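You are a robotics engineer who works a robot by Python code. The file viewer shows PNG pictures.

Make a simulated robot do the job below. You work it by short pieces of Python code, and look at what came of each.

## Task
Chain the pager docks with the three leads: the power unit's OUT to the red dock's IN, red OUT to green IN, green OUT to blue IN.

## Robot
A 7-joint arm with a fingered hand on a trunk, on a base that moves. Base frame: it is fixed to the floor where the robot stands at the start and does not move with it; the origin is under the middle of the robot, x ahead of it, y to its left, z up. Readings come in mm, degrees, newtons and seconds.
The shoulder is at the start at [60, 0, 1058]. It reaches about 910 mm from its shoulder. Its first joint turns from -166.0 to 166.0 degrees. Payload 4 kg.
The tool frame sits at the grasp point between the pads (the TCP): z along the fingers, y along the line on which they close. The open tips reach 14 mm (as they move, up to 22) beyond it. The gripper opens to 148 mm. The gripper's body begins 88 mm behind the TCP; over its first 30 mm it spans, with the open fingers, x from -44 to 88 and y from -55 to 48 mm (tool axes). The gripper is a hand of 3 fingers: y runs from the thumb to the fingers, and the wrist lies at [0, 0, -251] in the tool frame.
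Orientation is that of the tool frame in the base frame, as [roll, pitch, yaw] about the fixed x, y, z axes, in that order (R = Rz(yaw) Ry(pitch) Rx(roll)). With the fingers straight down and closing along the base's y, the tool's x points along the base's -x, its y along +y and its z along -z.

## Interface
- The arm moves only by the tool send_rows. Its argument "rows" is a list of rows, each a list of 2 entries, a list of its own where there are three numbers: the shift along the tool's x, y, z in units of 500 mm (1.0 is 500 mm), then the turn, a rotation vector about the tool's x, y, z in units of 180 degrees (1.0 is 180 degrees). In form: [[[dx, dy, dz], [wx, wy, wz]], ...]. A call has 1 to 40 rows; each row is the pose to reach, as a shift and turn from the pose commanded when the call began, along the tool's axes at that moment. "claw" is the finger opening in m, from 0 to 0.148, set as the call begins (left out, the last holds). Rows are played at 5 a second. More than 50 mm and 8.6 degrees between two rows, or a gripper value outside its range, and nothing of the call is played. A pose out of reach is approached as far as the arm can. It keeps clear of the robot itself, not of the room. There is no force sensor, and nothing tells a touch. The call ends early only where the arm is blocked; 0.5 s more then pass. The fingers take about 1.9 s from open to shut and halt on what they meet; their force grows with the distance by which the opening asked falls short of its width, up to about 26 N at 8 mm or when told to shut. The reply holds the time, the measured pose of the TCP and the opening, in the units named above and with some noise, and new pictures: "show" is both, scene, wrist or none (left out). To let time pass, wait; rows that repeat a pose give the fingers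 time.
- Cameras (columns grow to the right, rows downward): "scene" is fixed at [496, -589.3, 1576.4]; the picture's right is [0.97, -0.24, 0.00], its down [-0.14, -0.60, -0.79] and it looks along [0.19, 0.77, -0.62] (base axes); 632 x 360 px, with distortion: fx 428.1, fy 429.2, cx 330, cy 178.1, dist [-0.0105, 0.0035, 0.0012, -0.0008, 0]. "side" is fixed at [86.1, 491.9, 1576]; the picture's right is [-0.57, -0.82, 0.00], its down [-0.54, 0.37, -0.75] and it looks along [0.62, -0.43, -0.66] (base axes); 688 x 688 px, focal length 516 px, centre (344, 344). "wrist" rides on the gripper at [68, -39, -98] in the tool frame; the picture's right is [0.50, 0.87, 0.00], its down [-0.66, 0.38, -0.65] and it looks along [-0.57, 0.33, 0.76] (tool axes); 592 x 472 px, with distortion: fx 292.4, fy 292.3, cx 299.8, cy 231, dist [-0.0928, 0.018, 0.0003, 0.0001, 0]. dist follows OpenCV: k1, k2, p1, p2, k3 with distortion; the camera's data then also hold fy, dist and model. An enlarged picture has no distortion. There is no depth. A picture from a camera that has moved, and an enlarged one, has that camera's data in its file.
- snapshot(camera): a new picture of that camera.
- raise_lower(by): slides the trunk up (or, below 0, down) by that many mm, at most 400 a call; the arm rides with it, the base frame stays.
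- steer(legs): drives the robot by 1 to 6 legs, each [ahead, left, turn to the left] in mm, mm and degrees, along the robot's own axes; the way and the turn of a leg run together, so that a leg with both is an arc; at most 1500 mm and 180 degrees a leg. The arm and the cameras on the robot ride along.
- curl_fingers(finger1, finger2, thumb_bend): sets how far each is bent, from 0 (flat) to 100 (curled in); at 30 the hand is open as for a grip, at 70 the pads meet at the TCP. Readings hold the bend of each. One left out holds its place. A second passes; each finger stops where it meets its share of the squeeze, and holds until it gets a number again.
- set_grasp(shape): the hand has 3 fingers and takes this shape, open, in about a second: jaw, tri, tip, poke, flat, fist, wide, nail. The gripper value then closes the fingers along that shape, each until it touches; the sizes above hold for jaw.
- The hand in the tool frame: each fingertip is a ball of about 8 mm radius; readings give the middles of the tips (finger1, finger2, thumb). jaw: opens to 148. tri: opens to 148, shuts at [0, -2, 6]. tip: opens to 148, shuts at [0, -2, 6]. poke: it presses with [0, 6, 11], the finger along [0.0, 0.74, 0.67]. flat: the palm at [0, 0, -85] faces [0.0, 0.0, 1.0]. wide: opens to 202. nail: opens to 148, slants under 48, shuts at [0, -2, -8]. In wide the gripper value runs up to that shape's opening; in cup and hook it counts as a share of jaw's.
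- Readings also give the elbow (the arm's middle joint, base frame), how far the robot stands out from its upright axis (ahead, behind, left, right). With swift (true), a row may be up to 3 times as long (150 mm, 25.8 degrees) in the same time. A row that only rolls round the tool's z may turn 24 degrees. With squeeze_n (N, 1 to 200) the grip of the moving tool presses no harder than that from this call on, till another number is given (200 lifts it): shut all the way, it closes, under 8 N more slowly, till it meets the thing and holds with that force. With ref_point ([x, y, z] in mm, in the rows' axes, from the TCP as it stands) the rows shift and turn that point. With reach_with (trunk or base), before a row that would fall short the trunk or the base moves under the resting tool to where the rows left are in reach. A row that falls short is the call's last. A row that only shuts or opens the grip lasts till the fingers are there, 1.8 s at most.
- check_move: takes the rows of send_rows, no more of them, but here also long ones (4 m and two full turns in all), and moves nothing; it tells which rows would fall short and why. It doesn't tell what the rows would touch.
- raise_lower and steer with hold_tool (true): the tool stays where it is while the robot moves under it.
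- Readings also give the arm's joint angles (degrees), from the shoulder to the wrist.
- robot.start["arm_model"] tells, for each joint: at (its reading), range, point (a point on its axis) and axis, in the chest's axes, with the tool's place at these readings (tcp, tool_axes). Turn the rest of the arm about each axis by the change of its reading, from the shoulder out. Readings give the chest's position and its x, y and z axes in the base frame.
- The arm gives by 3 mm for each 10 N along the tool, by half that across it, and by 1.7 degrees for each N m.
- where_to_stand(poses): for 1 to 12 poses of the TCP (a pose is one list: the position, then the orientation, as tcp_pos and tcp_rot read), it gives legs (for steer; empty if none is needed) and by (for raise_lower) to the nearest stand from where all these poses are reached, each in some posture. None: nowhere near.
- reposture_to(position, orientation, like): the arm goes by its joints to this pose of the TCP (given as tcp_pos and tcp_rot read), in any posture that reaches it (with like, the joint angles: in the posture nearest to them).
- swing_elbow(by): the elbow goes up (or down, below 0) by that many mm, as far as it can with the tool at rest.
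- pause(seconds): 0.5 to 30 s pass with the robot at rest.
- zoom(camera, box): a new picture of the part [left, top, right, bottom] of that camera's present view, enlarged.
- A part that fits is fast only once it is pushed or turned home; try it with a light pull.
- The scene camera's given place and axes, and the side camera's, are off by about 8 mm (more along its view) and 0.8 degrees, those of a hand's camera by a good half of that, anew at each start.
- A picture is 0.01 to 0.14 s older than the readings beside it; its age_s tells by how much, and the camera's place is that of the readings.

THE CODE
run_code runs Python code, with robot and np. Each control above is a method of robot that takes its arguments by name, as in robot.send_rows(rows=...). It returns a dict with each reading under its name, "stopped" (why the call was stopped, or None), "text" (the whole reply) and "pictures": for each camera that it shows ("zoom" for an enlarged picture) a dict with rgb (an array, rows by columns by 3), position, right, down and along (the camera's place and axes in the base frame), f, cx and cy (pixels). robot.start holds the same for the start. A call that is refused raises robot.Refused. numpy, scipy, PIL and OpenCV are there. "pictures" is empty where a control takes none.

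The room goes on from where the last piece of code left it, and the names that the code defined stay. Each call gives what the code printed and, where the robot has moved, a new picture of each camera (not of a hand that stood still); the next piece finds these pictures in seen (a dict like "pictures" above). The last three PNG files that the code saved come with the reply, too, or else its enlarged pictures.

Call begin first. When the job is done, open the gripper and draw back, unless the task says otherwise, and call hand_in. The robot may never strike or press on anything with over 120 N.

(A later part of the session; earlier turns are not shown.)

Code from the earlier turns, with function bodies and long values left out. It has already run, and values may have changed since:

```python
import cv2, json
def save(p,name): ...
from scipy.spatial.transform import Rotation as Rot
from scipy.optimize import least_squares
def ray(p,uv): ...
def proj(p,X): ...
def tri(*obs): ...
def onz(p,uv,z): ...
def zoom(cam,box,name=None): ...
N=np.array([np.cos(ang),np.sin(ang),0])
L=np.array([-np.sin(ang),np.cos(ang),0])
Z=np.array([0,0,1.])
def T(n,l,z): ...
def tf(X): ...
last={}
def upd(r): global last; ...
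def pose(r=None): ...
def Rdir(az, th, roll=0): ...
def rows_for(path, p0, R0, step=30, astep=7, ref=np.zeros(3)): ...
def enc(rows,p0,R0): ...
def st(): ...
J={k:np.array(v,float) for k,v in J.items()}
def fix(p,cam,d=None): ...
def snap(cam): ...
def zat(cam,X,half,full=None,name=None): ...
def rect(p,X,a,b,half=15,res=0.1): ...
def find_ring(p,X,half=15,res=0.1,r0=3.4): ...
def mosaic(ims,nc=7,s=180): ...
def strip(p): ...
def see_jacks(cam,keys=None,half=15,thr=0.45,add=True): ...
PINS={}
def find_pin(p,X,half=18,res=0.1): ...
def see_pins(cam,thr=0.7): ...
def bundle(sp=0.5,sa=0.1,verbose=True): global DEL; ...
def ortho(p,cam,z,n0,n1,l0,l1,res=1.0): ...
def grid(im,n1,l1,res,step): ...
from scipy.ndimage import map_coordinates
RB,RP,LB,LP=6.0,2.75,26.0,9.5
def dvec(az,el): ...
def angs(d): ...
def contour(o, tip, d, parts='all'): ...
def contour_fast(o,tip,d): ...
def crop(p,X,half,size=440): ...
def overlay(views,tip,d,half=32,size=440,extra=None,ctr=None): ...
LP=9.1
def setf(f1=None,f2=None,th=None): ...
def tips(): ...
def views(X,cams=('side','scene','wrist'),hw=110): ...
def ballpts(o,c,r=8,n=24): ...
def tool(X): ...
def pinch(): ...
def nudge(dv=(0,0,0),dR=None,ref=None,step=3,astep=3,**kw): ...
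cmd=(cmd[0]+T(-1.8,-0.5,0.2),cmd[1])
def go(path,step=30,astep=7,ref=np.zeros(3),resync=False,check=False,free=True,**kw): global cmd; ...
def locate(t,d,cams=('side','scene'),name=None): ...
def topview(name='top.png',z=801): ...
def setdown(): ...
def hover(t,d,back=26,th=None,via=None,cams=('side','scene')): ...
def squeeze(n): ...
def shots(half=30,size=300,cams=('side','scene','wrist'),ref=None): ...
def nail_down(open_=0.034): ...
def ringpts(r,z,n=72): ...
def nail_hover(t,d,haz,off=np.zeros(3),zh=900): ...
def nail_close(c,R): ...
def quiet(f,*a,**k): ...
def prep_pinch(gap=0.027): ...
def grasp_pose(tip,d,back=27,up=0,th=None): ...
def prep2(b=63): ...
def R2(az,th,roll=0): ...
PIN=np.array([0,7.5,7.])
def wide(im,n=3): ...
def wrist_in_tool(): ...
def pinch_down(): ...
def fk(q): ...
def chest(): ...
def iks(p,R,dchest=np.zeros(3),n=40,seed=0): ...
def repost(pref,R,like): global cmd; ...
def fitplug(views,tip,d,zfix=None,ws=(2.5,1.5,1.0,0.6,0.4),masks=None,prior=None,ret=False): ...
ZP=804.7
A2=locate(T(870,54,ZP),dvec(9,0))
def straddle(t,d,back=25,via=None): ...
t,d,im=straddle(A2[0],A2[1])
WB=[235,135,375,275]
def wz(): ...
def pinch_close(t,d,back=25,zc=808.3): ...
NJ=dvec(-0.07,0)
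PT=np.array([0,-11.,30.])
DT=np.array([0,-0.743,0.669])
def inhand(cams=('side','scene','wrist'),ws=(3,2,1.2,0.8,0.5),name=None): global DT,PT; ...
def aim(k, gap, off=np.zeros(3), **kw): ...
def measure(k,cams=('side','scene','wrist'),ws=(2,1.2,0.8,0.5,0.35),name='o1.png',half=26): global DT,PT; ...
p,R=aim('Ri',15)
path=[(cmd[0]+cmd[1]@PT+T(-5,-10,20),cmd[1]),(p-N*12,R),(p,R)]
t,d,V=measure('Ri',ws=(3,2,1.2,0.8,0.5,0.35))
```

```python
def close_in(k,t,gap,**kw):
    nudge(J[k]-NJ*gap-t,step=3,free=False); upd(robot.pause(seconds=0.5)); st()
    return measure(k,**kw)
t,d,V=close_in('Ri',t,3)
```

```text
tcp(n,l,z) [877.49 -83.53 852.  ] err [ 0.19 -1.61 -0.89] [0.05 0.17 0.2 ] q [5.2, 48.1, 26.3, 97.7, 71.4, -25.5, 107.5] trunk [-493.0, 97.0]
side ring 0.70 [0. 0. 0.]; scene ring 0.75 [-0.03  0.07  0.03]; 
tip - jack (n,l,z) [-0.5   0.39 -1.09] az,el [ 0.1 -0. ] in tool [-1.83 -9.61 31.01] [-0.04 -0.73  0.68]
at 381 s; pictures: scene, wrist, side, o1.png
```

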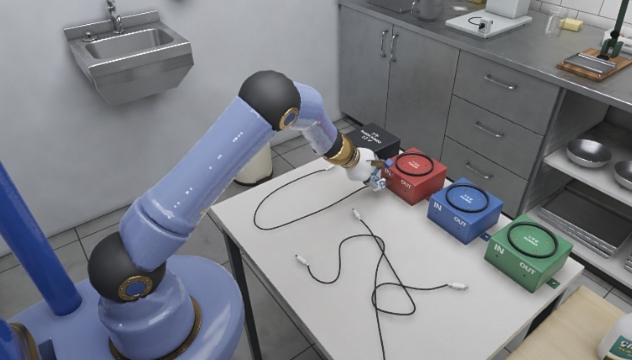

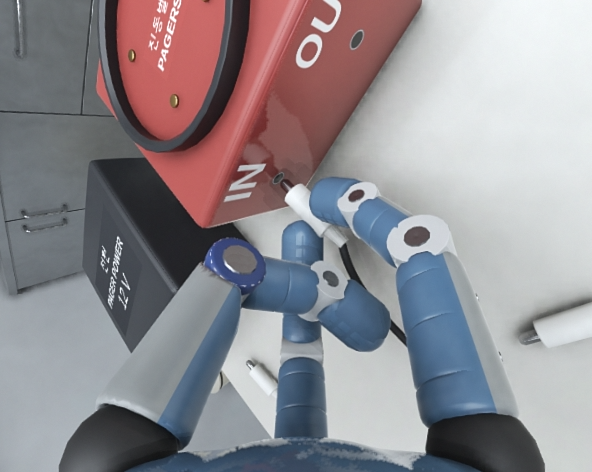

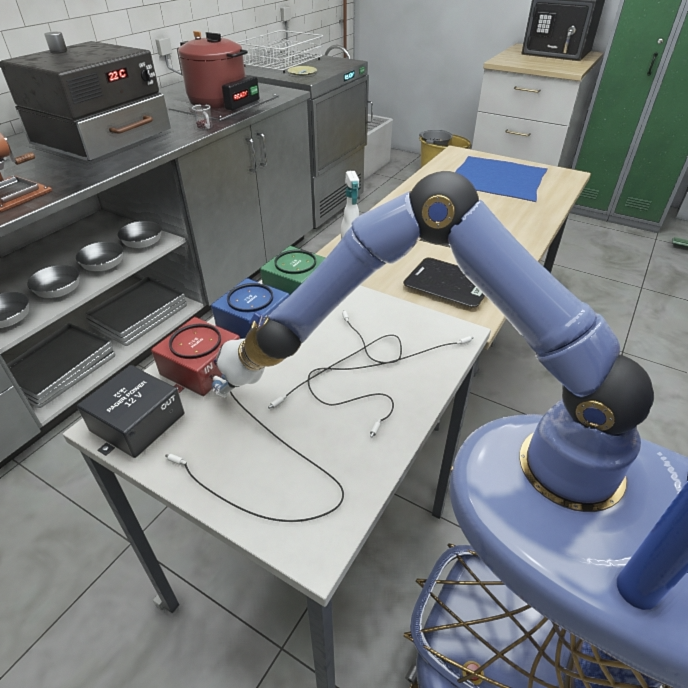

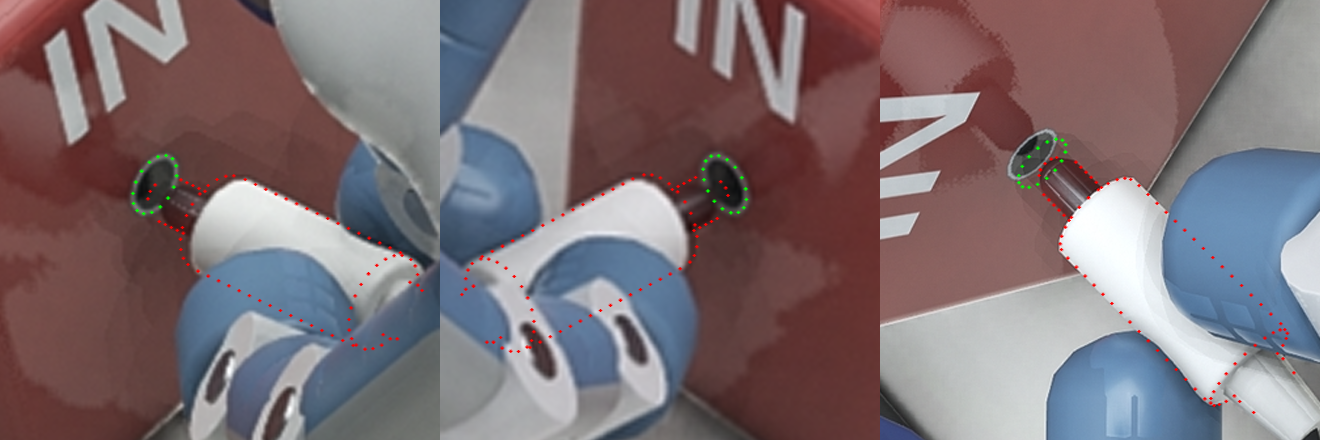

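```python
def find_ring2(p,X,half=9,res=0.05):
    im,g=rect(p,X,-L,-Z,half,res)
    w=im.astype(np.float32).min(2)
    sc=p['f']/((X-p['position'])@p['along']); sg=0.22 if sc>6 else 0.38
    w=cv2.GaussianBlur(w,(0,0),sg/res*0.6)-cv2.GaussianBlur(w,(0,0),sg/res*2.2)
    w=np.clip(w,-12,12)
    k=int(4.6/res); t=np.arange(-k,k+1)*res; rr=np.hypot(*np.meshgrid(t,t))
    tp=np.exp(-(rr-3.75)**2/(2*sg**2)).astype(np.float32); tp/=tp.sum()
    c=cv2.matchTemplate(w,tp,cv2.TM_CCORR)
    iy,ix=np.unravel_index(c.argmax(),c.shape)
    return np.array(X)-L*g[ix+k]-Z*g[iy+k],float(c.max())
def measure(k,t0=None,cams=('side','scene','wrist'),ws=(2,1.2,0.8,0.5,0.35),name='o1.png',half=24):
    global PT,DT
    p,R=pose(); t=p+R@PT if t0 is None else t0; d=R@DT; V=[]; use=[]
    for cam in cams:
        z=zat(cam,(t-d*15+J[k])/2,{'wrist':90,'scene':53,'side':58}[cam])
        if z is None: continue
        z=fix(z,cam); ok=True
        if cam=='wrist':
            Y,c=find_ring2(z,J[k]); ok=c>2.5
            o,v=z['position'],Y-z['position']; v=v/np.linalg.norm(v); e=J[k]-Y; e=e-v*(e@v)
            print(cam,'ring %.1f'%c,tf(e),end='; ')
            if ok: z['position']=o+e
        V.append(z); use.append(ok)
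    t,d=fitplug([v for v,u in zip(V,use) if u],t,d,ws=ws)
    PT=(t-p)@R; DT=d@R
    print('\ntip - jack (n,l,z)',tf(t-J[k]),'az,el',np.round(angs(d),1),'in tool',PT,DT)
    a=np.linspace(0,2*np.pi,16,endpoint=False)[:,None]
    im=overlay(V,t,d,half=half,extra=J[k]+3.75*(L*np.cos(a)+Z*np.sin(a)),ctr=(t-d*20+J[k])/2)
    if name: save(im,name)
    return t,d,V
t,d,V=measure('Ri',t0=J['Ri']-NJ*3)
```

```text
wrist ring 2.8 [-1.36  0.26 -0.67]; 
tip - jack (n,l,z) [-2.07  0.21 -1.09] az,el [-0.5  0.5] in tool [-1.58 -8.47 29.95] [-0.03 -0.74  0.67]
at 381 s; pictures: o1.png
```

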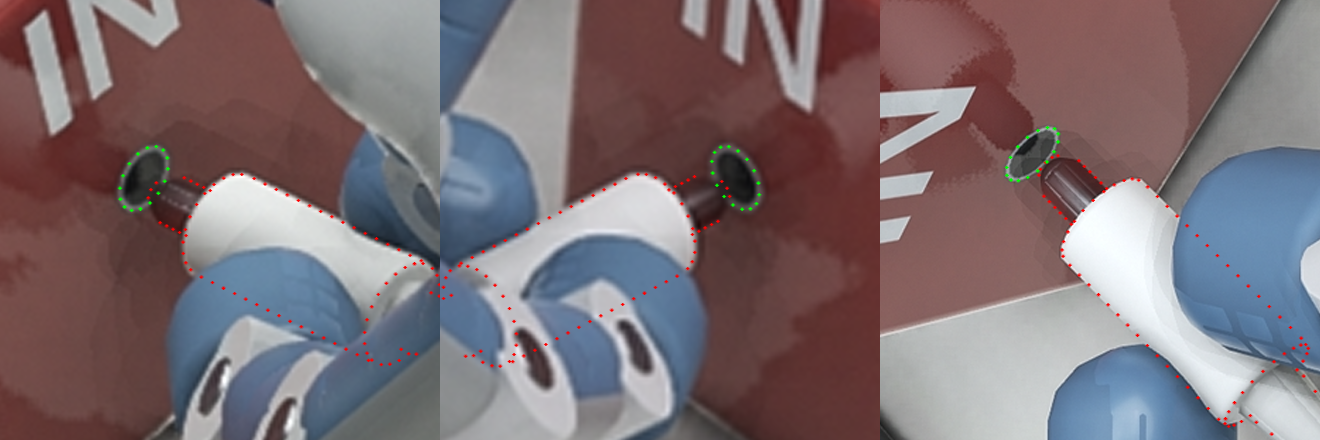

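```python
nudge(T(0,-0.2,0.9),free=False); upd(robot.pause(seconds=0.5))
t,d,V=measure('Ri',t0=t+T(0,-0.2,0.9),name='o2.png')
e=tf(J['Ri']-t); 
nudge(T(0,e[1]*0.7,e[2]*0.7),free=False)
nudge(NJ*(e[0]+2),step=1,free=False); upd(robot.pause(seconds=0.5)); st()
t,d,V=measure('Ri',t0=J['Ri']+NJ*2)
```

```text
wrist ring 4.2 [-0.29  0.17 -0.07]; 
tip - jack (n,l,z) [-1.91  0.28 -0.01] az,el [-0.5  0.6] in tool [-0.16 -8.42 30.61] [-0.03 -0.74  0.67]
tcp(n,l,z) [881.01 -82.25 852.7 ] err [-0.2   0.07 -1.1 ] [0.05 0.17 0.2 ] q [5.0, 48.2, 26.1, 96.8, 72.8, -25.2, 106.1] trunk [-493.0, 97.0]
wrist ring 4.9 [-0.08  0.41  0.2 ]; 
tip - jack (n,l,z) [ 0.78 -0.45 -0.13] az,el [ 5.1 -1.9] in tool [ 0.39 -8.21 29.35] [-0.13 -0.7   0.7 ]
at 384 s; pictures: scene, wrist, side, o2.png, o1.png
```

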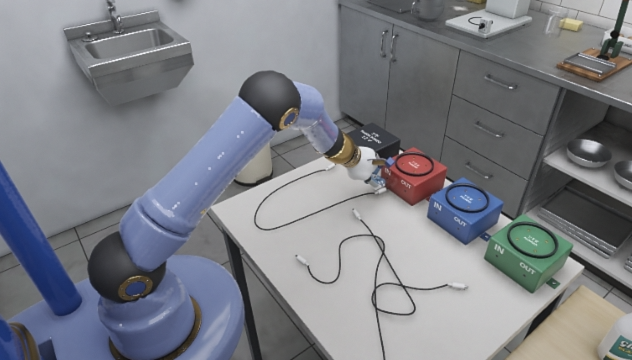

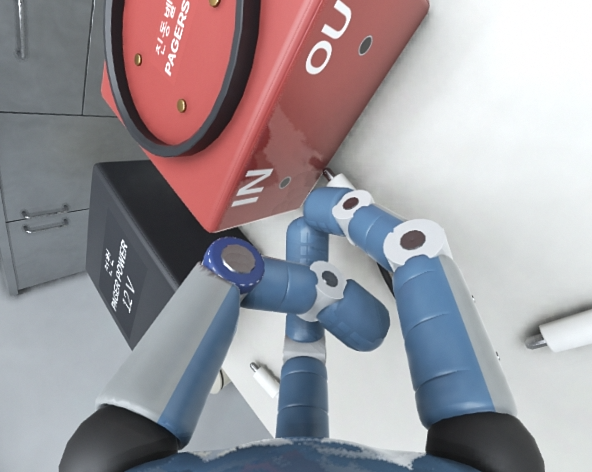

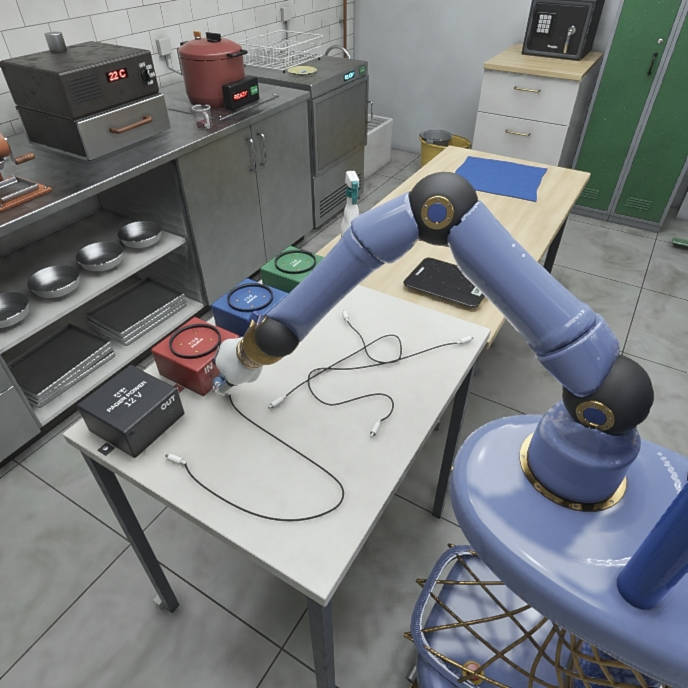

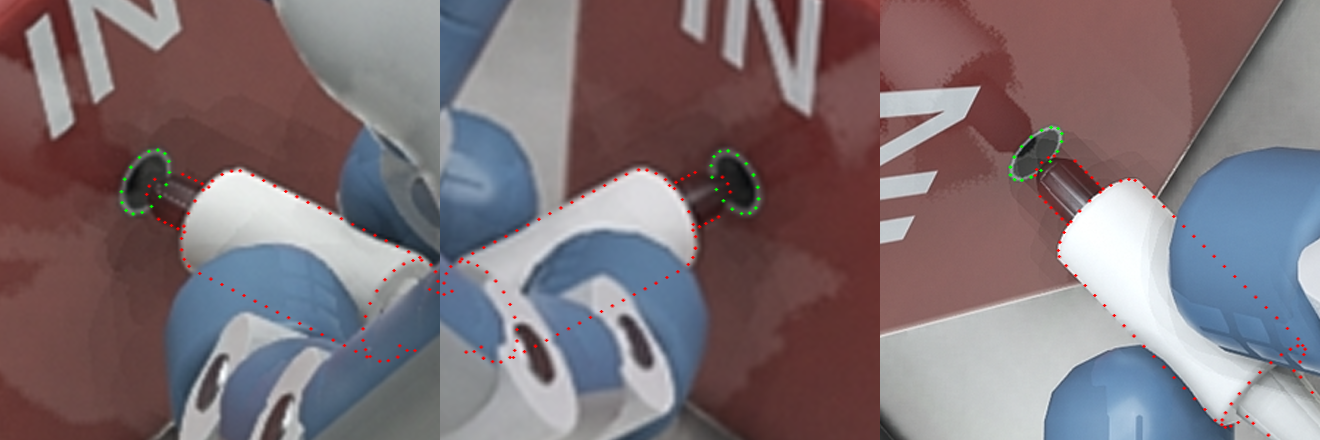

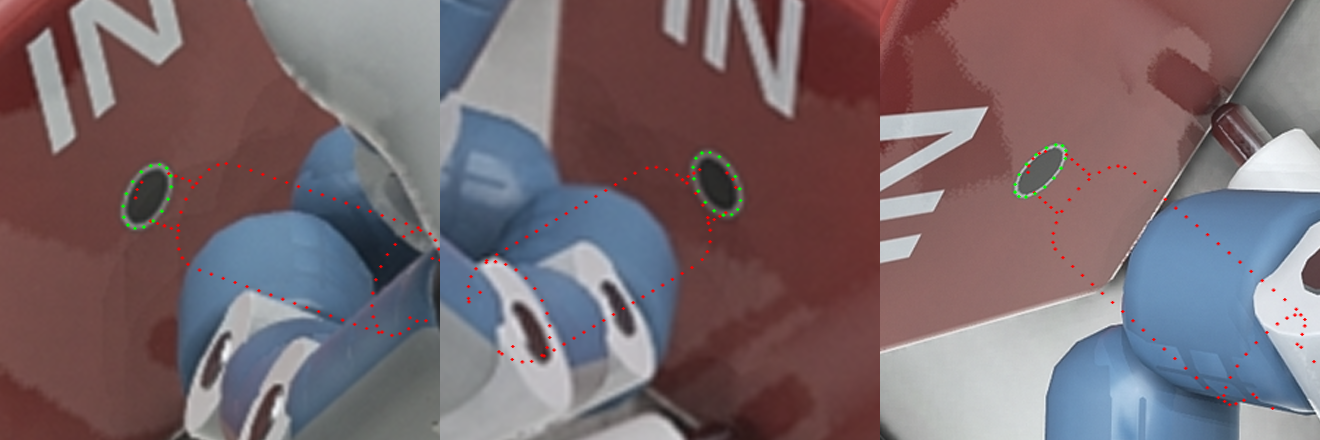

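```python
nudge(T(-40,0,40),step=10); nudge(T(-40,0,60),step=20); squeeze(26); setf(63,63); squeeze(5)
A2=locate(T(903,-86,ZP),dvec(-10,0)); 
RC={k:np.mean([PINS[k+str(i)] for i in range(4)],0) for k in 'RBG'}
print({k:tf(v) for k,v in RC.items()})
V=[fix(zat(c,RC['R'],60),c) for c in ('side','scene')]
Q=[crop(v,RC['R'],70,660) for v in V]; out=[]
a=np.linspace(0,2*np.pi,48,endpoint=False)[:,None]
for q in Q:
    im=q['rgb'].copy()
    for r_,z_,col in [(47,880,(0,255,0)),(53,880,(255,255,0)),(53,873.5,(0,255,255))]:
        for u,v in proj(q,RC['R']*[1,1,0]+z_*Z+r_*(N*np.cos(a)+L*np.sin(a))): cv2.circle(im,(int(u),int(v)),1,col,-1)
    out.append(im)
save(np.hstack(out),'o1.png'); save(A2[2],'o2.png')
```

```text
bend [63.0, 63.0, 99.0] tips [[17.7, 10.3, 6.3], [-18.1, 11.4, 6.0], [0.5, 28.9, -37.3]]
plug [906.09 -89.68 804.7 ] [-7.  0.]
{'R': array([ 971.46, -118.36,  875.05]), 'B': array([ 971.3 , -298.3 ,  874.73]), 'G': array([ 971.09, -478.25,  874.64])}
at 389 s; pictures: scene, wrist, side, o1.png, o2.png
```

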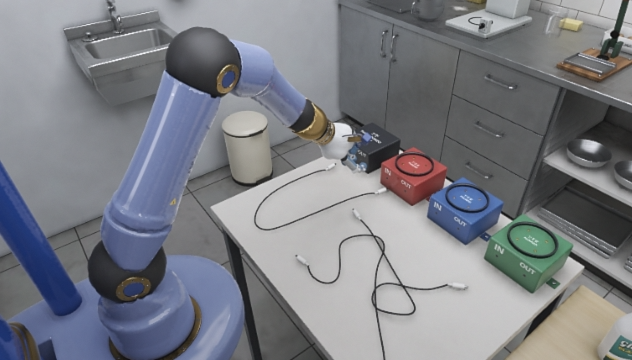

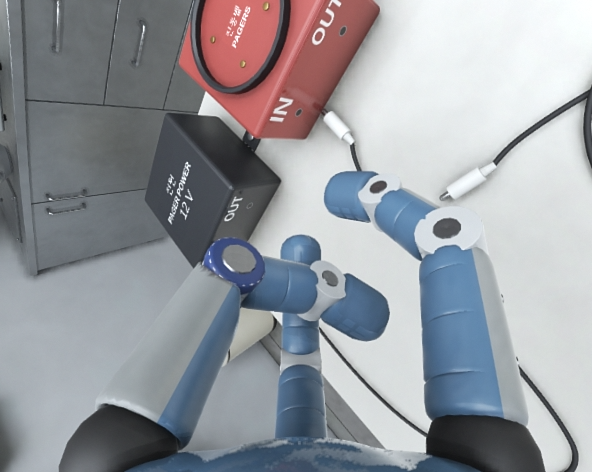

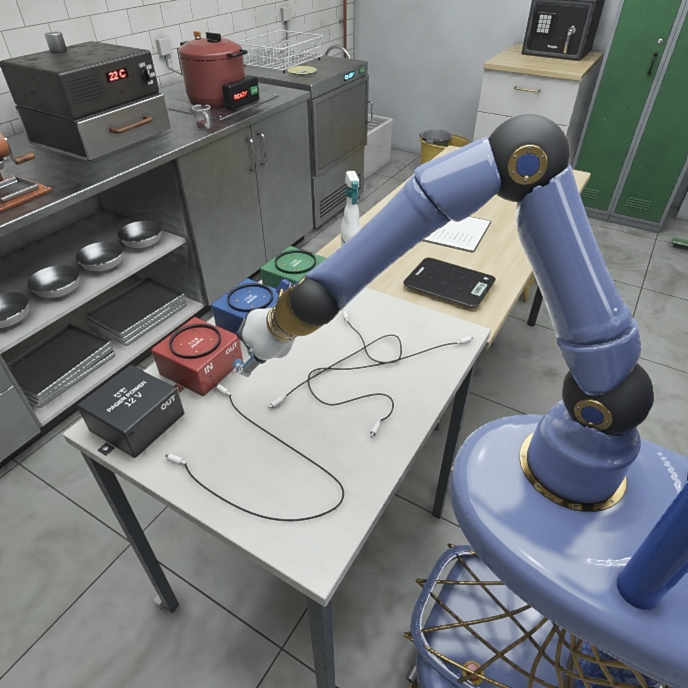

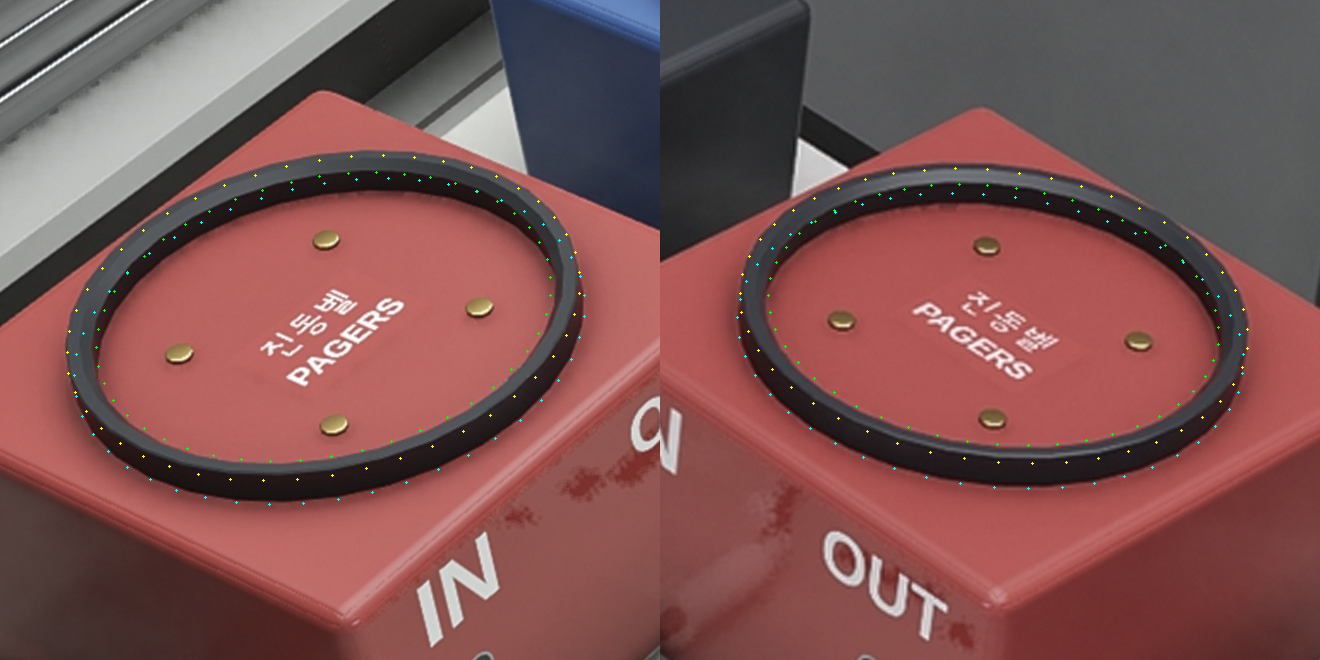

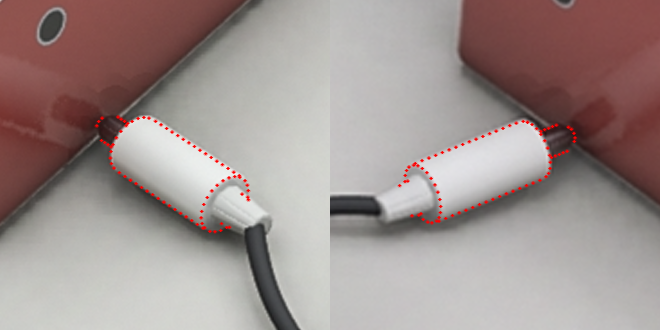

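```python
t,d,im=straddle(A2[0],A2[1],back=27); save(im,'o2.png')
def pinch_close(t,d,back=25,zc=808.3,drag=0,firm=6):
    p,R=grasp_pose(t,d,back=back,up=0); p[2]=zc
    go([(p+Z*6,R)],ref=PIN,step=4,free=False); go([(p,R)],ref=PIN,step=2,free=False); st(); print(last['fingertips'])
    ims=[wz()['rgb']]
    setf(66.5,66.5)
    if drag: nudge(-d*drag,step=2,free=False)
    setf(70,70); print(tf(pinch())); ims.append(wz()['rgb'])
    nudge(Z*10-d*(3 if drag else 0),step=3,free=False); squeeze(firm); setf(70,70); ims.append(wz()['rgb'])
    save(np.hstack([i[:,60:520] for i in ims]),'o1.png')
pinch_close(t,d,back=27,drag=3,firm=5)
PT=np.array([0,-11.,30.]); DT=np.array([0,-0.743,0.669])
inhand(name='o3.png')
def depth():
    c=np.mean(last['fingertips'][:2],0); v=c-PT; s=-(v@DT); w=v+s*DT; up=np.cross([1,0,0],DT); up*=np.sign(-up[2])
    print('pinch %.1f mm behind the tip, %.1f mm above the axis; tips apart %.1f'%(s,w@up,last['fingertips'][0][0]-last['fingertips'][1][0]))
depth()
```

```text
tcp(n,l,z) [880.59 -86.88 830.6 ] err [ 0.35 -0.26  0.43] [-0.15 -0.05  0.09] q [3.2, 51.3, 25.2, 95.1, 73.3, -28.7, 109.6] trunk [-493.0, 97.0]
plug [905.93 -91.73 804.7 ] [-7.4  0. ]
commanded frame [905.68 -91.55 804.7 ]
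tcp(n,l,z) [879.16 -87.89 819.3 ] err [-0.63  0.29  0.78] [-0.12 -0.19  0.02] q [3.1, 52.7, 25.0, 95.0, 71.1, -29.3, 111.9] trunk [-493.0, 97.0]
[[17.7, 10.3, 6.3], [-18.5, 9.2, 5.9], [-0.4, 29.3, -38.5]]
bend [66.0, 67.0, 100.0] tips [[13.6, 5.7, 6.6], [-14.3, 5.6, 6.3], [-0.4, 29.3, -38.5]]
bend [66.0, 66.0, 100.0] tips [[12.6, 6.3, 7.9], [-12.5, 7.0, 6.6], [0.1, 27.8, -39.2]]
[876.33 -87.57 810.28]
bend [66.0, 66.0, 100.0] tips [[13.4, 5.2, 7.5], [-12.0, 5.0, 7.3], [-0.5, 28.1, -38.9]]
tip [903.03 -92.09 813.  ] [-7.7 -1.8] in tool [  0.76 -10.31  31.48] [ 0.01 -0.72  0.69]
pinch 27.8 mm behind the tip, 6.6 mm above the axis; tips apart 25.4
at 401 s; pictures: scene, wrist, side, o2.png, o1.png, o3.png
```

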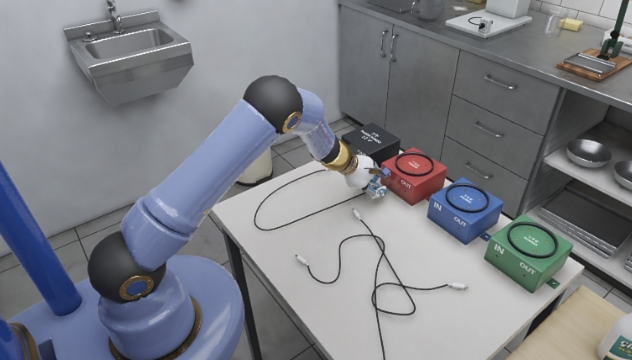

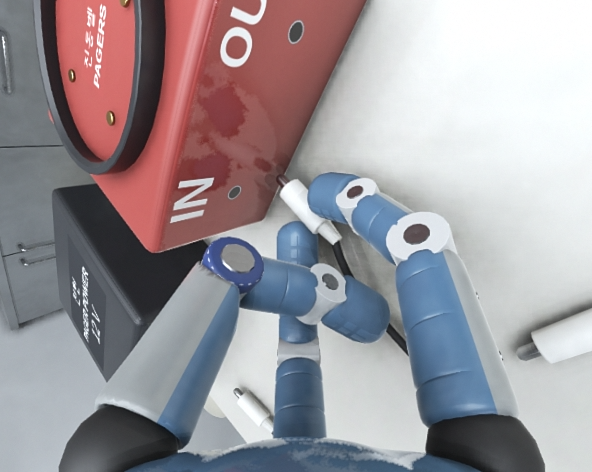

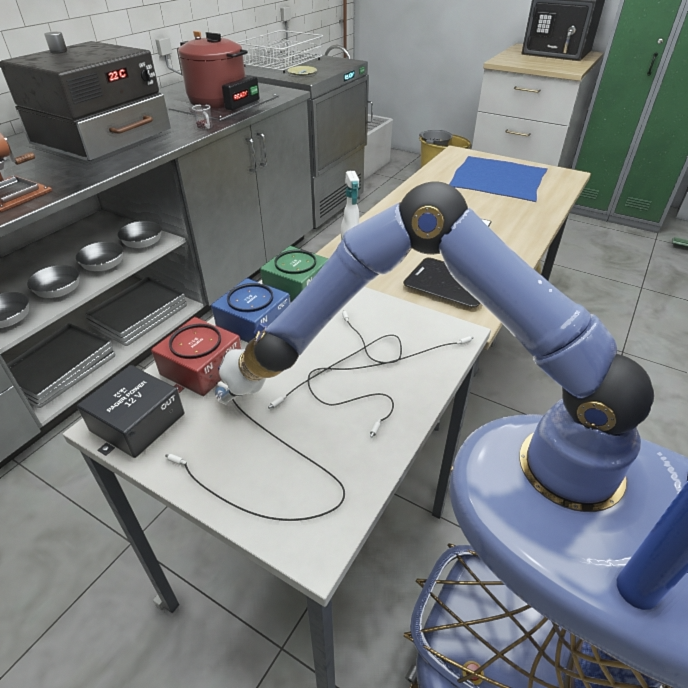

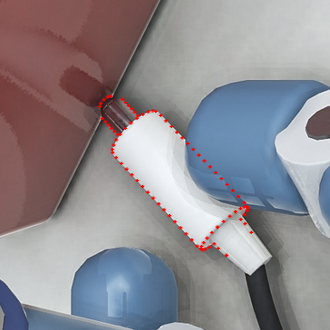

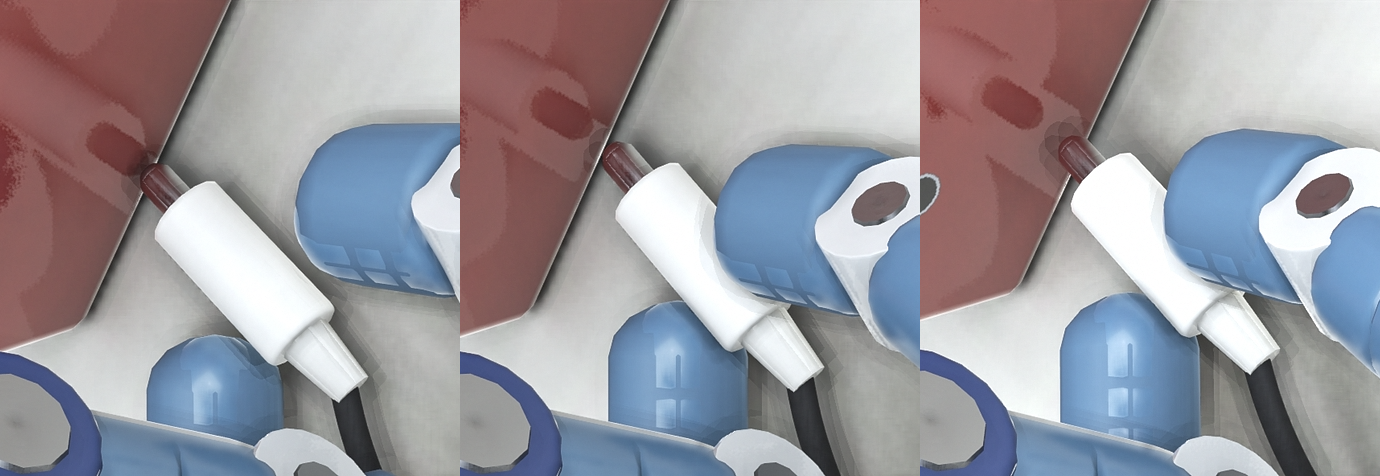

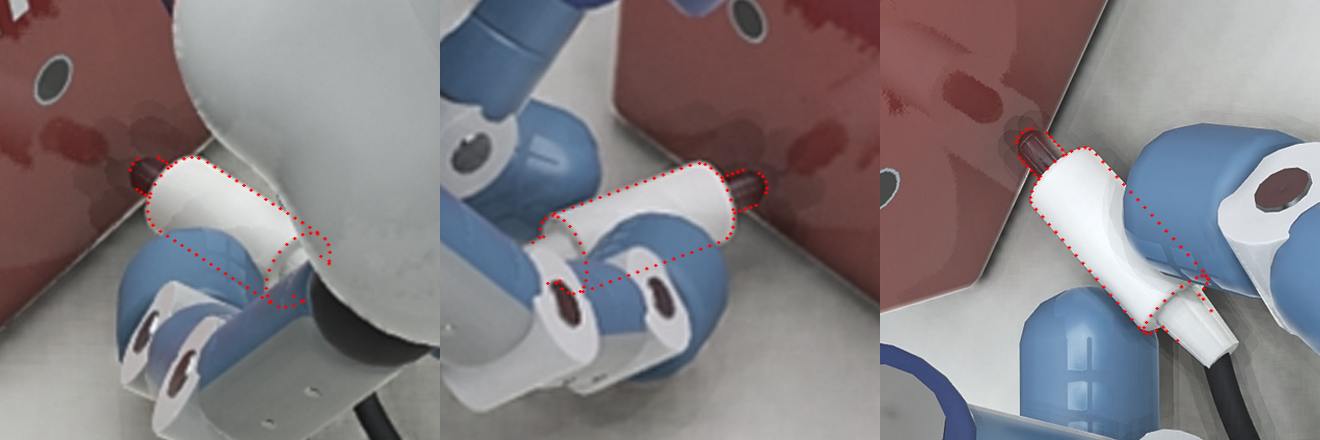

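```python
def level(az=0):
    d=cmd[1]@DT; g=dvec(az,0); w=np.cross(d,g); s=np.linalg.norm(w)
    return Rot.from_rotvec(w/s*np.arcsin(s)).as_matrix()@cmd[1] if s>1e-6 else cmd[1]
def to_rim(k,side,back=25):
    c=RC[k]*[1,1,0]+L*side*50.0; t=cmd[0]+cmd[1]@PT; R=level()
    t1=tf(t); n0=min(t1[0],890)
    path=[(T(n0,t1[1],t1[2]+8),cmd[1]),(T(n0-5,(t1[1]+tf(c)[1])/2,870),R),(T(n0-5,tf(c)[1],902),R),(c+N*back+Z*902,R),(c+N*back+Z*892,R)]
    print(go(path,ref=PT,check=True))
    go(path,ref=PT,step=8,astep=3); upd(robot.pause(seconds=0.5)); st()
    return c+N*back
goal=to_rim('R',1)
t,d=inhand(name='o1.png'); depth(); print(tf(goal-t))
```

```text
every row is in reach
fingertips at the last pose, as now bent (base frame): [[919.0, 320.0, 899.0], [908.0, 343.0, 899.0], [868.0, 312.0, 917.0]]
tcp(n,l,z) [967.63 -69.15 907.5 ] err [ 0.34 -1.01 -0.  ] [ 0.09  0.02 -0.1 ] q [5.7, 55.8, 32.3, 72.4, 103.6, -28.0, 64.7] trunk [-493.0, 97.0]
tip [997.05 -65.59 887.94] [10.7 -0.8] in tool [-3.35 -7.63 34.51] [-0.18 -0.7   0.69]
pinch 27.9 mm behind the tip, 9.9 mm above the axis; tips apart 24.4
[  -0.59   -2.76 -887.94]
at 408 s; pictures: scene, wrist, side, o1.png
```

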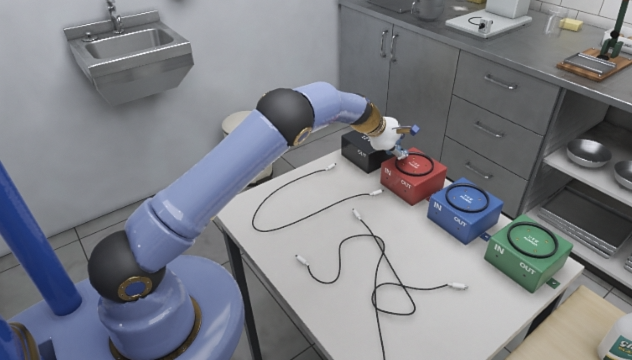

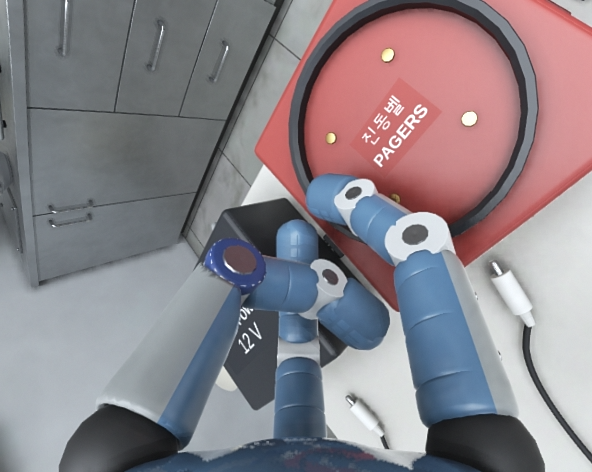

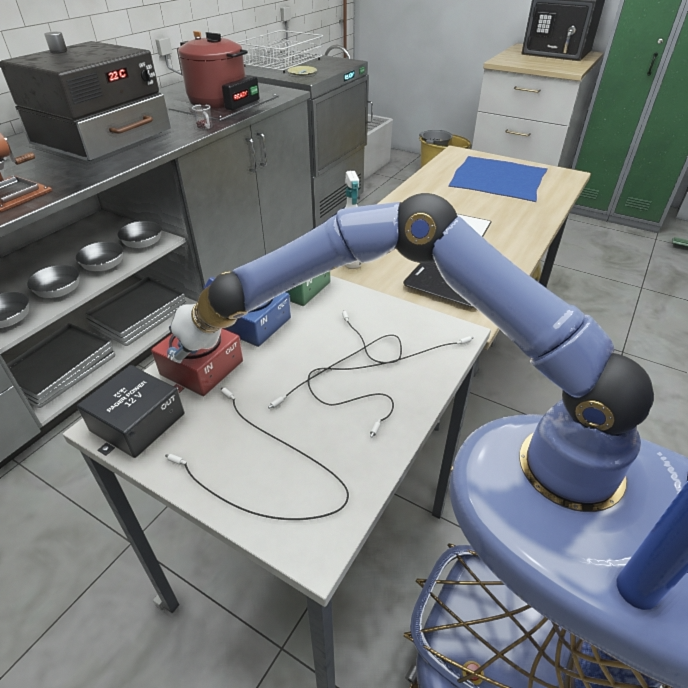

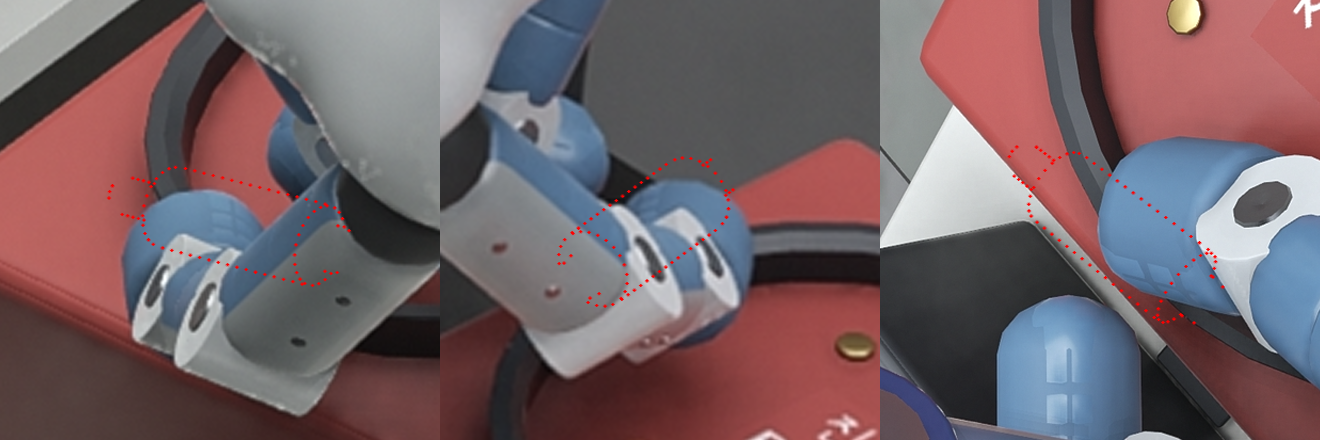

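```python
nudge(Z*25,step=10); go([(T(820,-70,930),R2(0,42))],ref=PIN,step=20); squeeze(26); setf(63,63); squeeze(5)
def rough(l0,n0,half=45):
    X=T(n0,l0,ZP); a=zat('side',X,58); b=zat('scene',X,53)
    save(np.hstack([grid(ortho(p,cam,ZP,n0-half,n0+half,l0-half,l0+half,0.18),n0+half,l0+half,0.18,10) for p,cam in [(a,'side'),(b,'scene')]]),'o2.png')
rough(-85,865)
```

```text
bend [63.0, 63.0, 100.0] tips [[18.2, 11.1, 5.5], [-18.2, 11.0, 6.0], [-0.5, 29.2, -38.0]]
at 414 s; pictures: scene, wrist, side, o2.png
```

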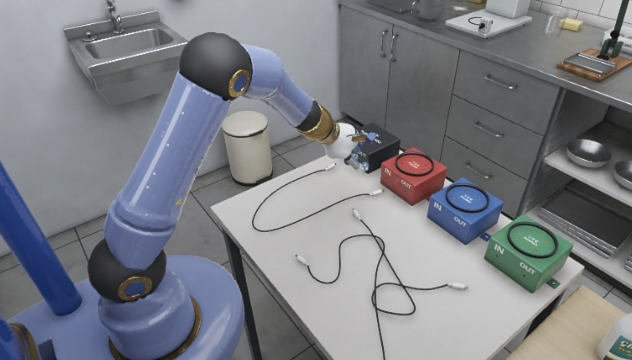

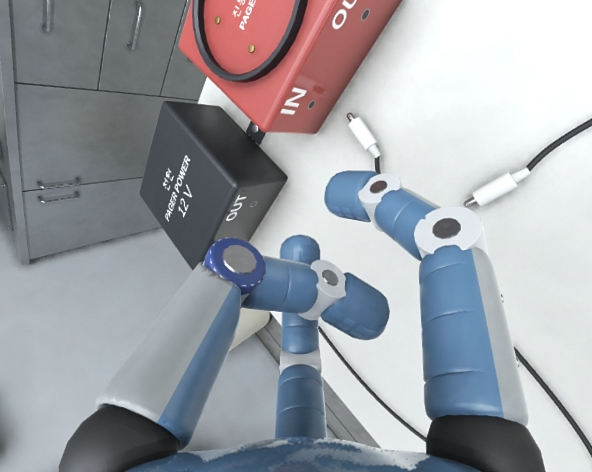

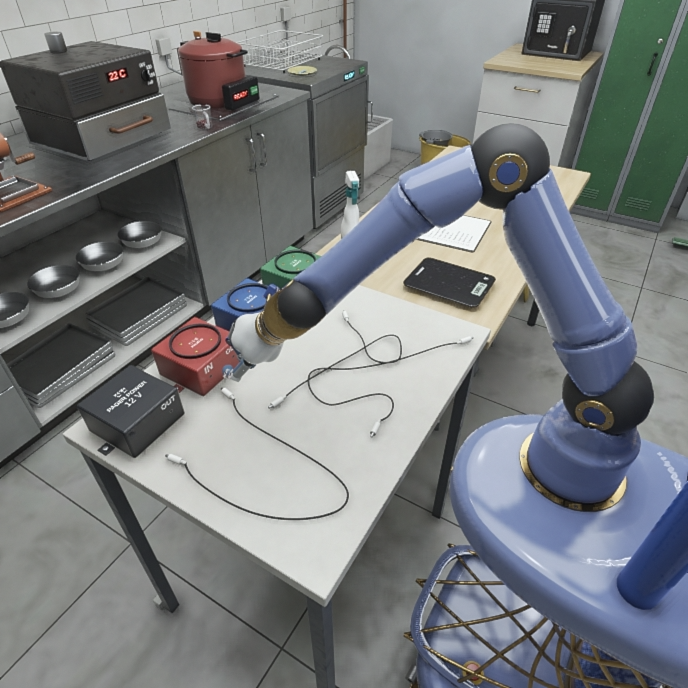

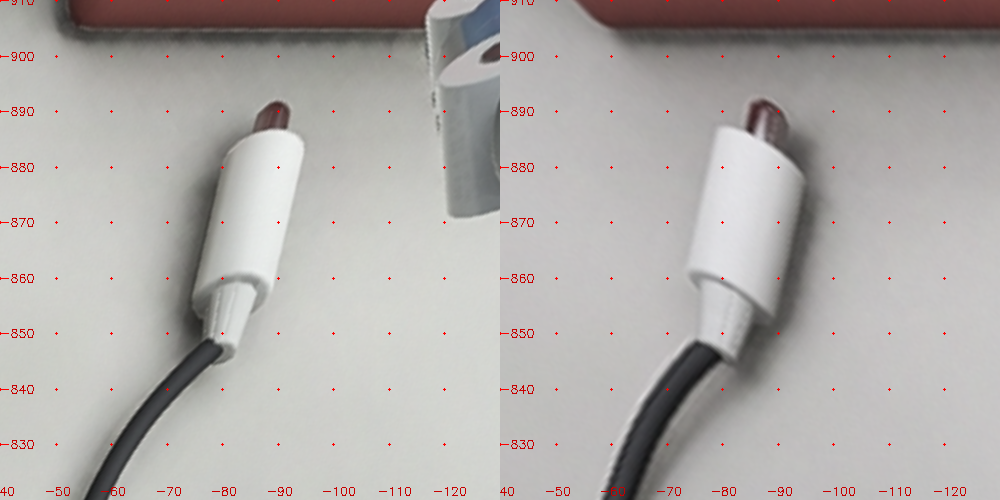

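```python
A2=locate(T(891,-88,ZP),dvec(-11,0))
t,d,im=straddle(A2[0],A2[1],back=26)
def pinch_close(t,d,back=26,zc=808.0,firm=11):
    global PT,DT
    p,R=grasp_pose(t,d,back=back,up=0); p[2]=zc
    go([(p+Z*6,R)],ref=PIN,step=4,free=False); go([(p,R)],ref=PIN,step=2,free=False); st()
    setf(66,66); setf(70,70); print(tf(pinch()))
    nudge(Z*8,step=3,free=False); squeeze(8); setf(70,70); squeeze(firm); setf(70,70)
    PT=np.array([0,-10.,31.]); DT=np.array([0,-0.735,0.678])
    inhand(name='o3.png'); depth()
pinch_close(t,d)
def held():
    im=wz()['rgb'].astype(int); patch=im[215:250,220:255]
    return bool(patch.min(2).mean()>170), im.astype(np.uint8)
ims=[wz()['rgb']]
go([(cmd[0]+cmd[1]@PT+T(-3,5,35),level())],ref=PT,step=5,astep=2); ims.append(wz()['rgb']); print(last['fingertips'])
save(np.hstack(ims),'o1.png')
```

```text
plug [890.66 -89.19 804.7 ] [-12.7   0. ]
tcp(n,l,z) [866.51 -84.33 829.9 ] err [ 0.26 -0.5   0.03] [ 0.09  0.08 -0.17] q [-1.6, 49.8, 21.6, 96.5, 77.3, -31.6, 114.9] trunk [-493.0, 97.0]
plug [892.45 -89.15 804.7 ] [-13.6   0. ]
commanded frame [892.27 -88.8  804.7 ]
tcp(n,l,z) [867.41 -84.29 820.5 ] err [-0.46 -1.38  2.28] [ 0.1  -0.02  0.16] q [-2.1, 51.5, 21.3, 95.7, 76.1, -32.1, 116.5] trunk [-493.0, 97.0]
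bend [67.0, 67.0, 100.0] tips [[12.7, 5.7, 6.5], [-13.3, 7.8, 5.4], [0.0, 28.5, -38.9]]
bend [66.0, 66.0, 100.0] tips [[12.5, 6.7, 7.7], [-12.5, 7.1, 7.4], [0.0, 28.5, -38.9]]
[865.87 -82.89 808.38]
bend [66.0, 67.0, 100.0] tips [[11.9, 7.0, 9.1], [-11.4, 5.7, 7.5], [-0.8, 27.6, -39.4]]
bend [70.0, 69.0, 100.0] tips [[7.3, 3.6, 5.9], [-8.2, 2.7, 5.7], [-0.1, 26.5, -42.1]]
tip [895.05 -88.53 812.56] [-13.1   1.5] in tool [ -0.95 -11.19  29.92] [-0.01 -0.76  0.65]
pinch 26.6 mm behind the tip, 9.0 mm above the axis; tips apart 15.5
[[7.3, 3.6, 5.9], [-7.4, 5.0, 5.8], [0.2, 27.2, -42.7]]
at 428 s; pictures: scene, wrist, side, o3.png, o1.png
```

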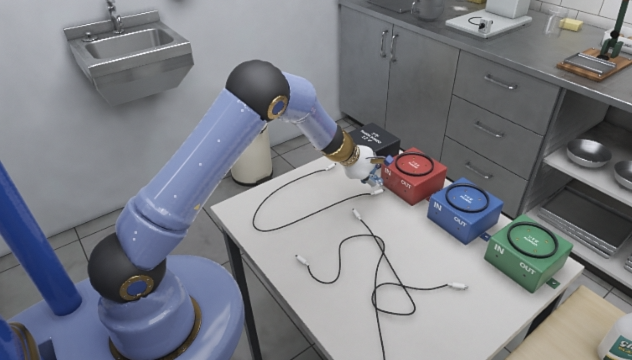

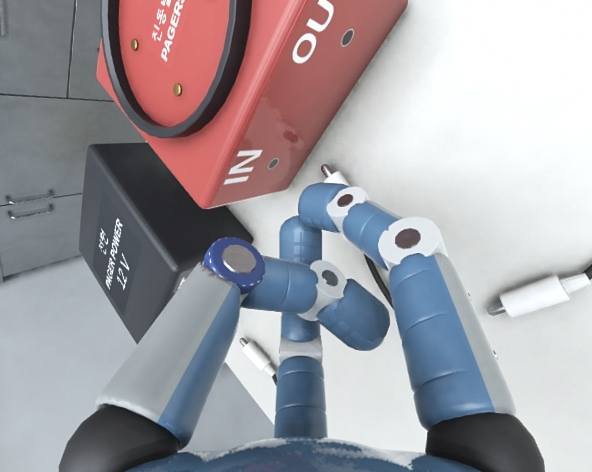

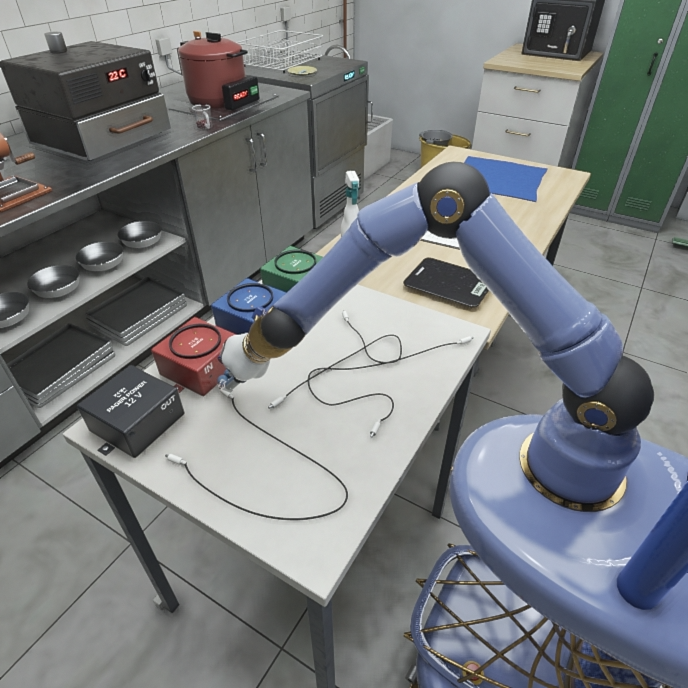

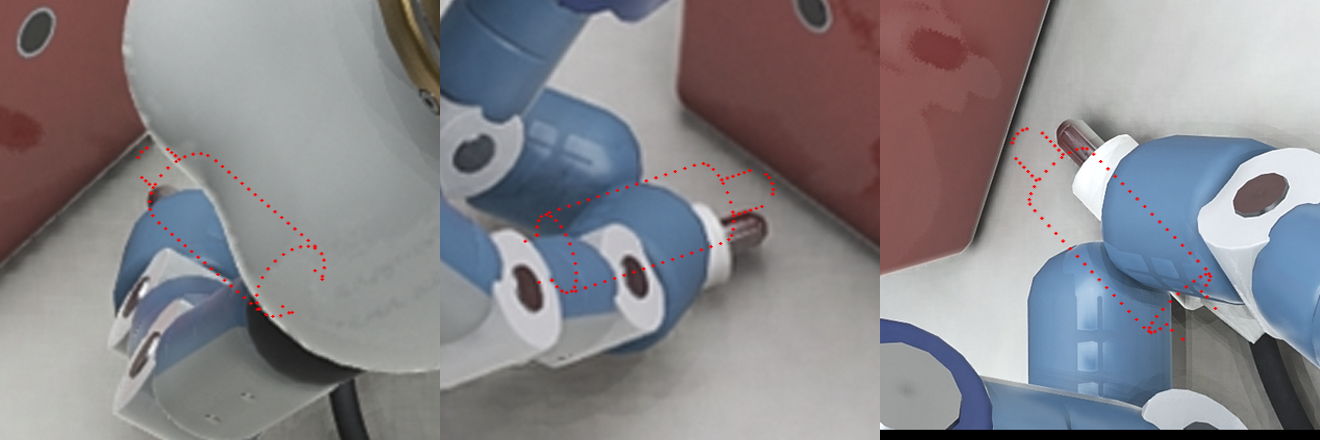

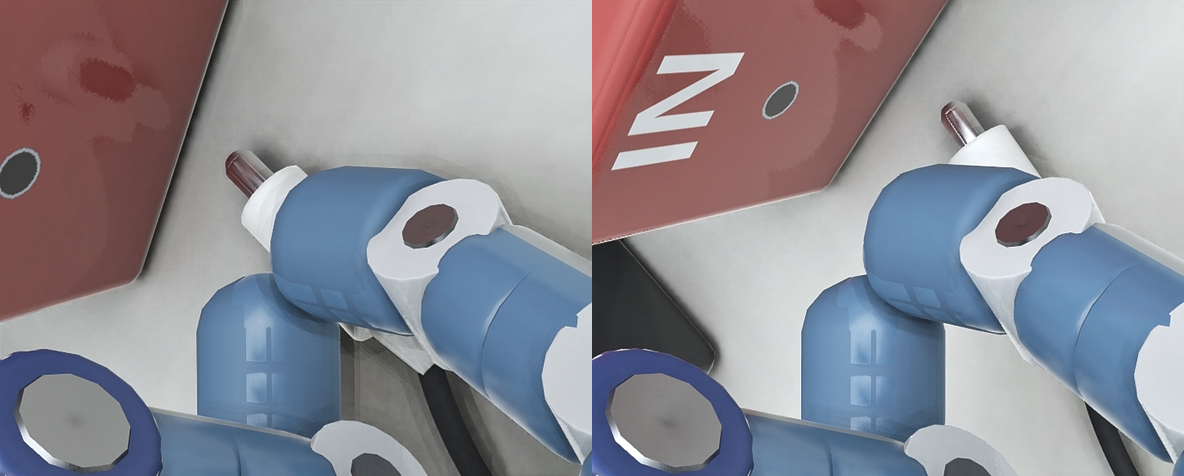

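```python
go([(T(780,-60,950),R2(0,42))],ref=PIN,step=20)
def show(tag,r=None):
    r=r or last; print(tag,r['t'],r['shape'],r['bend'],r['fingertips'])
def mixed(gap):
    nudge(squeeze_n=26); upd(robot.set_grasp(shape='nail')); upd(robot.pause(seconds=1)); nudge(claw=gap); nudge()
    quiet(setf,th=100); quiet(setf,th=100); show('mixed')
# test 1: fast closing by numbers
mixed(0.026); quiet(setf,73,73); show('fast 73'); quiet(setf,73,73); show('again')
# test 2: gripper value from the mixed state, slow
mixed(0.026); squeeze(5)
nudge(Z*0.5,claw=0.008,free=False); show('claw slow'); quiet(setf,th=100); show('thumb back'); quiet(setf,th=100); show('thumb back')
# test 3: the same, at 10 N
mixed(0.026); squeeze(10)
nudge(-Z*0.5,claw=0.008,free=False); show('claw 10'); quiet(setf,th=100); show('thumb back'); quiet(setf,th=100); show('thumb back')
X=cmd[0]+cmd[1]@np.array([0,0,-25.]); V=[fix(zat(c,X,60),c) for c in ('side','scene')]
save(np.hstack([crop(v,X,70,660)['rgb'] for v in V]),'o1.png')
```

```text
mixed 437.6 fingers [68.0, 68.0, 100.0] [[17.9, 10.4, -8.0], [-18.4, 10.3, -8.0], [-0.6, 27.8, -37.9]]
fast 73 438.9 fingers [72.0, 72.0, 100.0] [[5.7, 1.0, 2.7], [-6.4, 1.3, 2.2], [0.3, 27.1, -41.1]]
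again 439.8 fingers [71.0, 71.0, 100.0] [[5.8, 0.7, 4.4], [-6.2, 2.4, 3.7], [0.3, 27.1, -41.1]]
mixed 447.7 fingers [68.0, 68.0, 100.0] [[17.8, 10.1, -8.4], [-18.0, 9.8, -8.1], [0.0, 27.5, -39.4]]
claw slow 448.9 nail [73.0, 73.0, 62.0] [[10.8, 6.5, -7.3], [-9.9, 5.9, -8.3], [0.2, -10.4, -9.9]]
thumb back 450.2 fingers [72.0, 72.0, 85.0] [[10.6, 7.1, -7.7], [-11.5, 7.5, -7.6], [0.0, -1.4, -11.2]]
thumb back 451.1 fingers [72.0, 72.0, 82.0] [[11.4, 7.6, -7.0], [-11.6, 8.2, -7.6], [0.1, 0.9, -10.3]]
mixed 458.9 fingers [68.0, 68.0, 100.0] [[18.3, 10.3, -7.3], [-18.7, 10.4, -8.4], [0.2, 28.1, -37.1]]
claw 10 459.9 nail [72.0, 73.0, 62.0] [[11.3, 6.7, -7.6], [-10.0, 5.9, -7.9], [-0.2, -9.8, -9.3]]
thumb back 461.2 fingers [72.0, 72.0, 83.0] [[12.3, 8.2, -7.0], [-12.4, 8.0, -7.2], [0.0, 4.2, -11.6]]
thumb back 462.5 fingers [73.0, 73.0, 100.0] [[10.7, 5.7, -7.3], [-10.0, 5.9, -7.7], [-0.6, 26.8, -37.5]]
at 462 s; pictures: scene, wrist, side, o1.png
```

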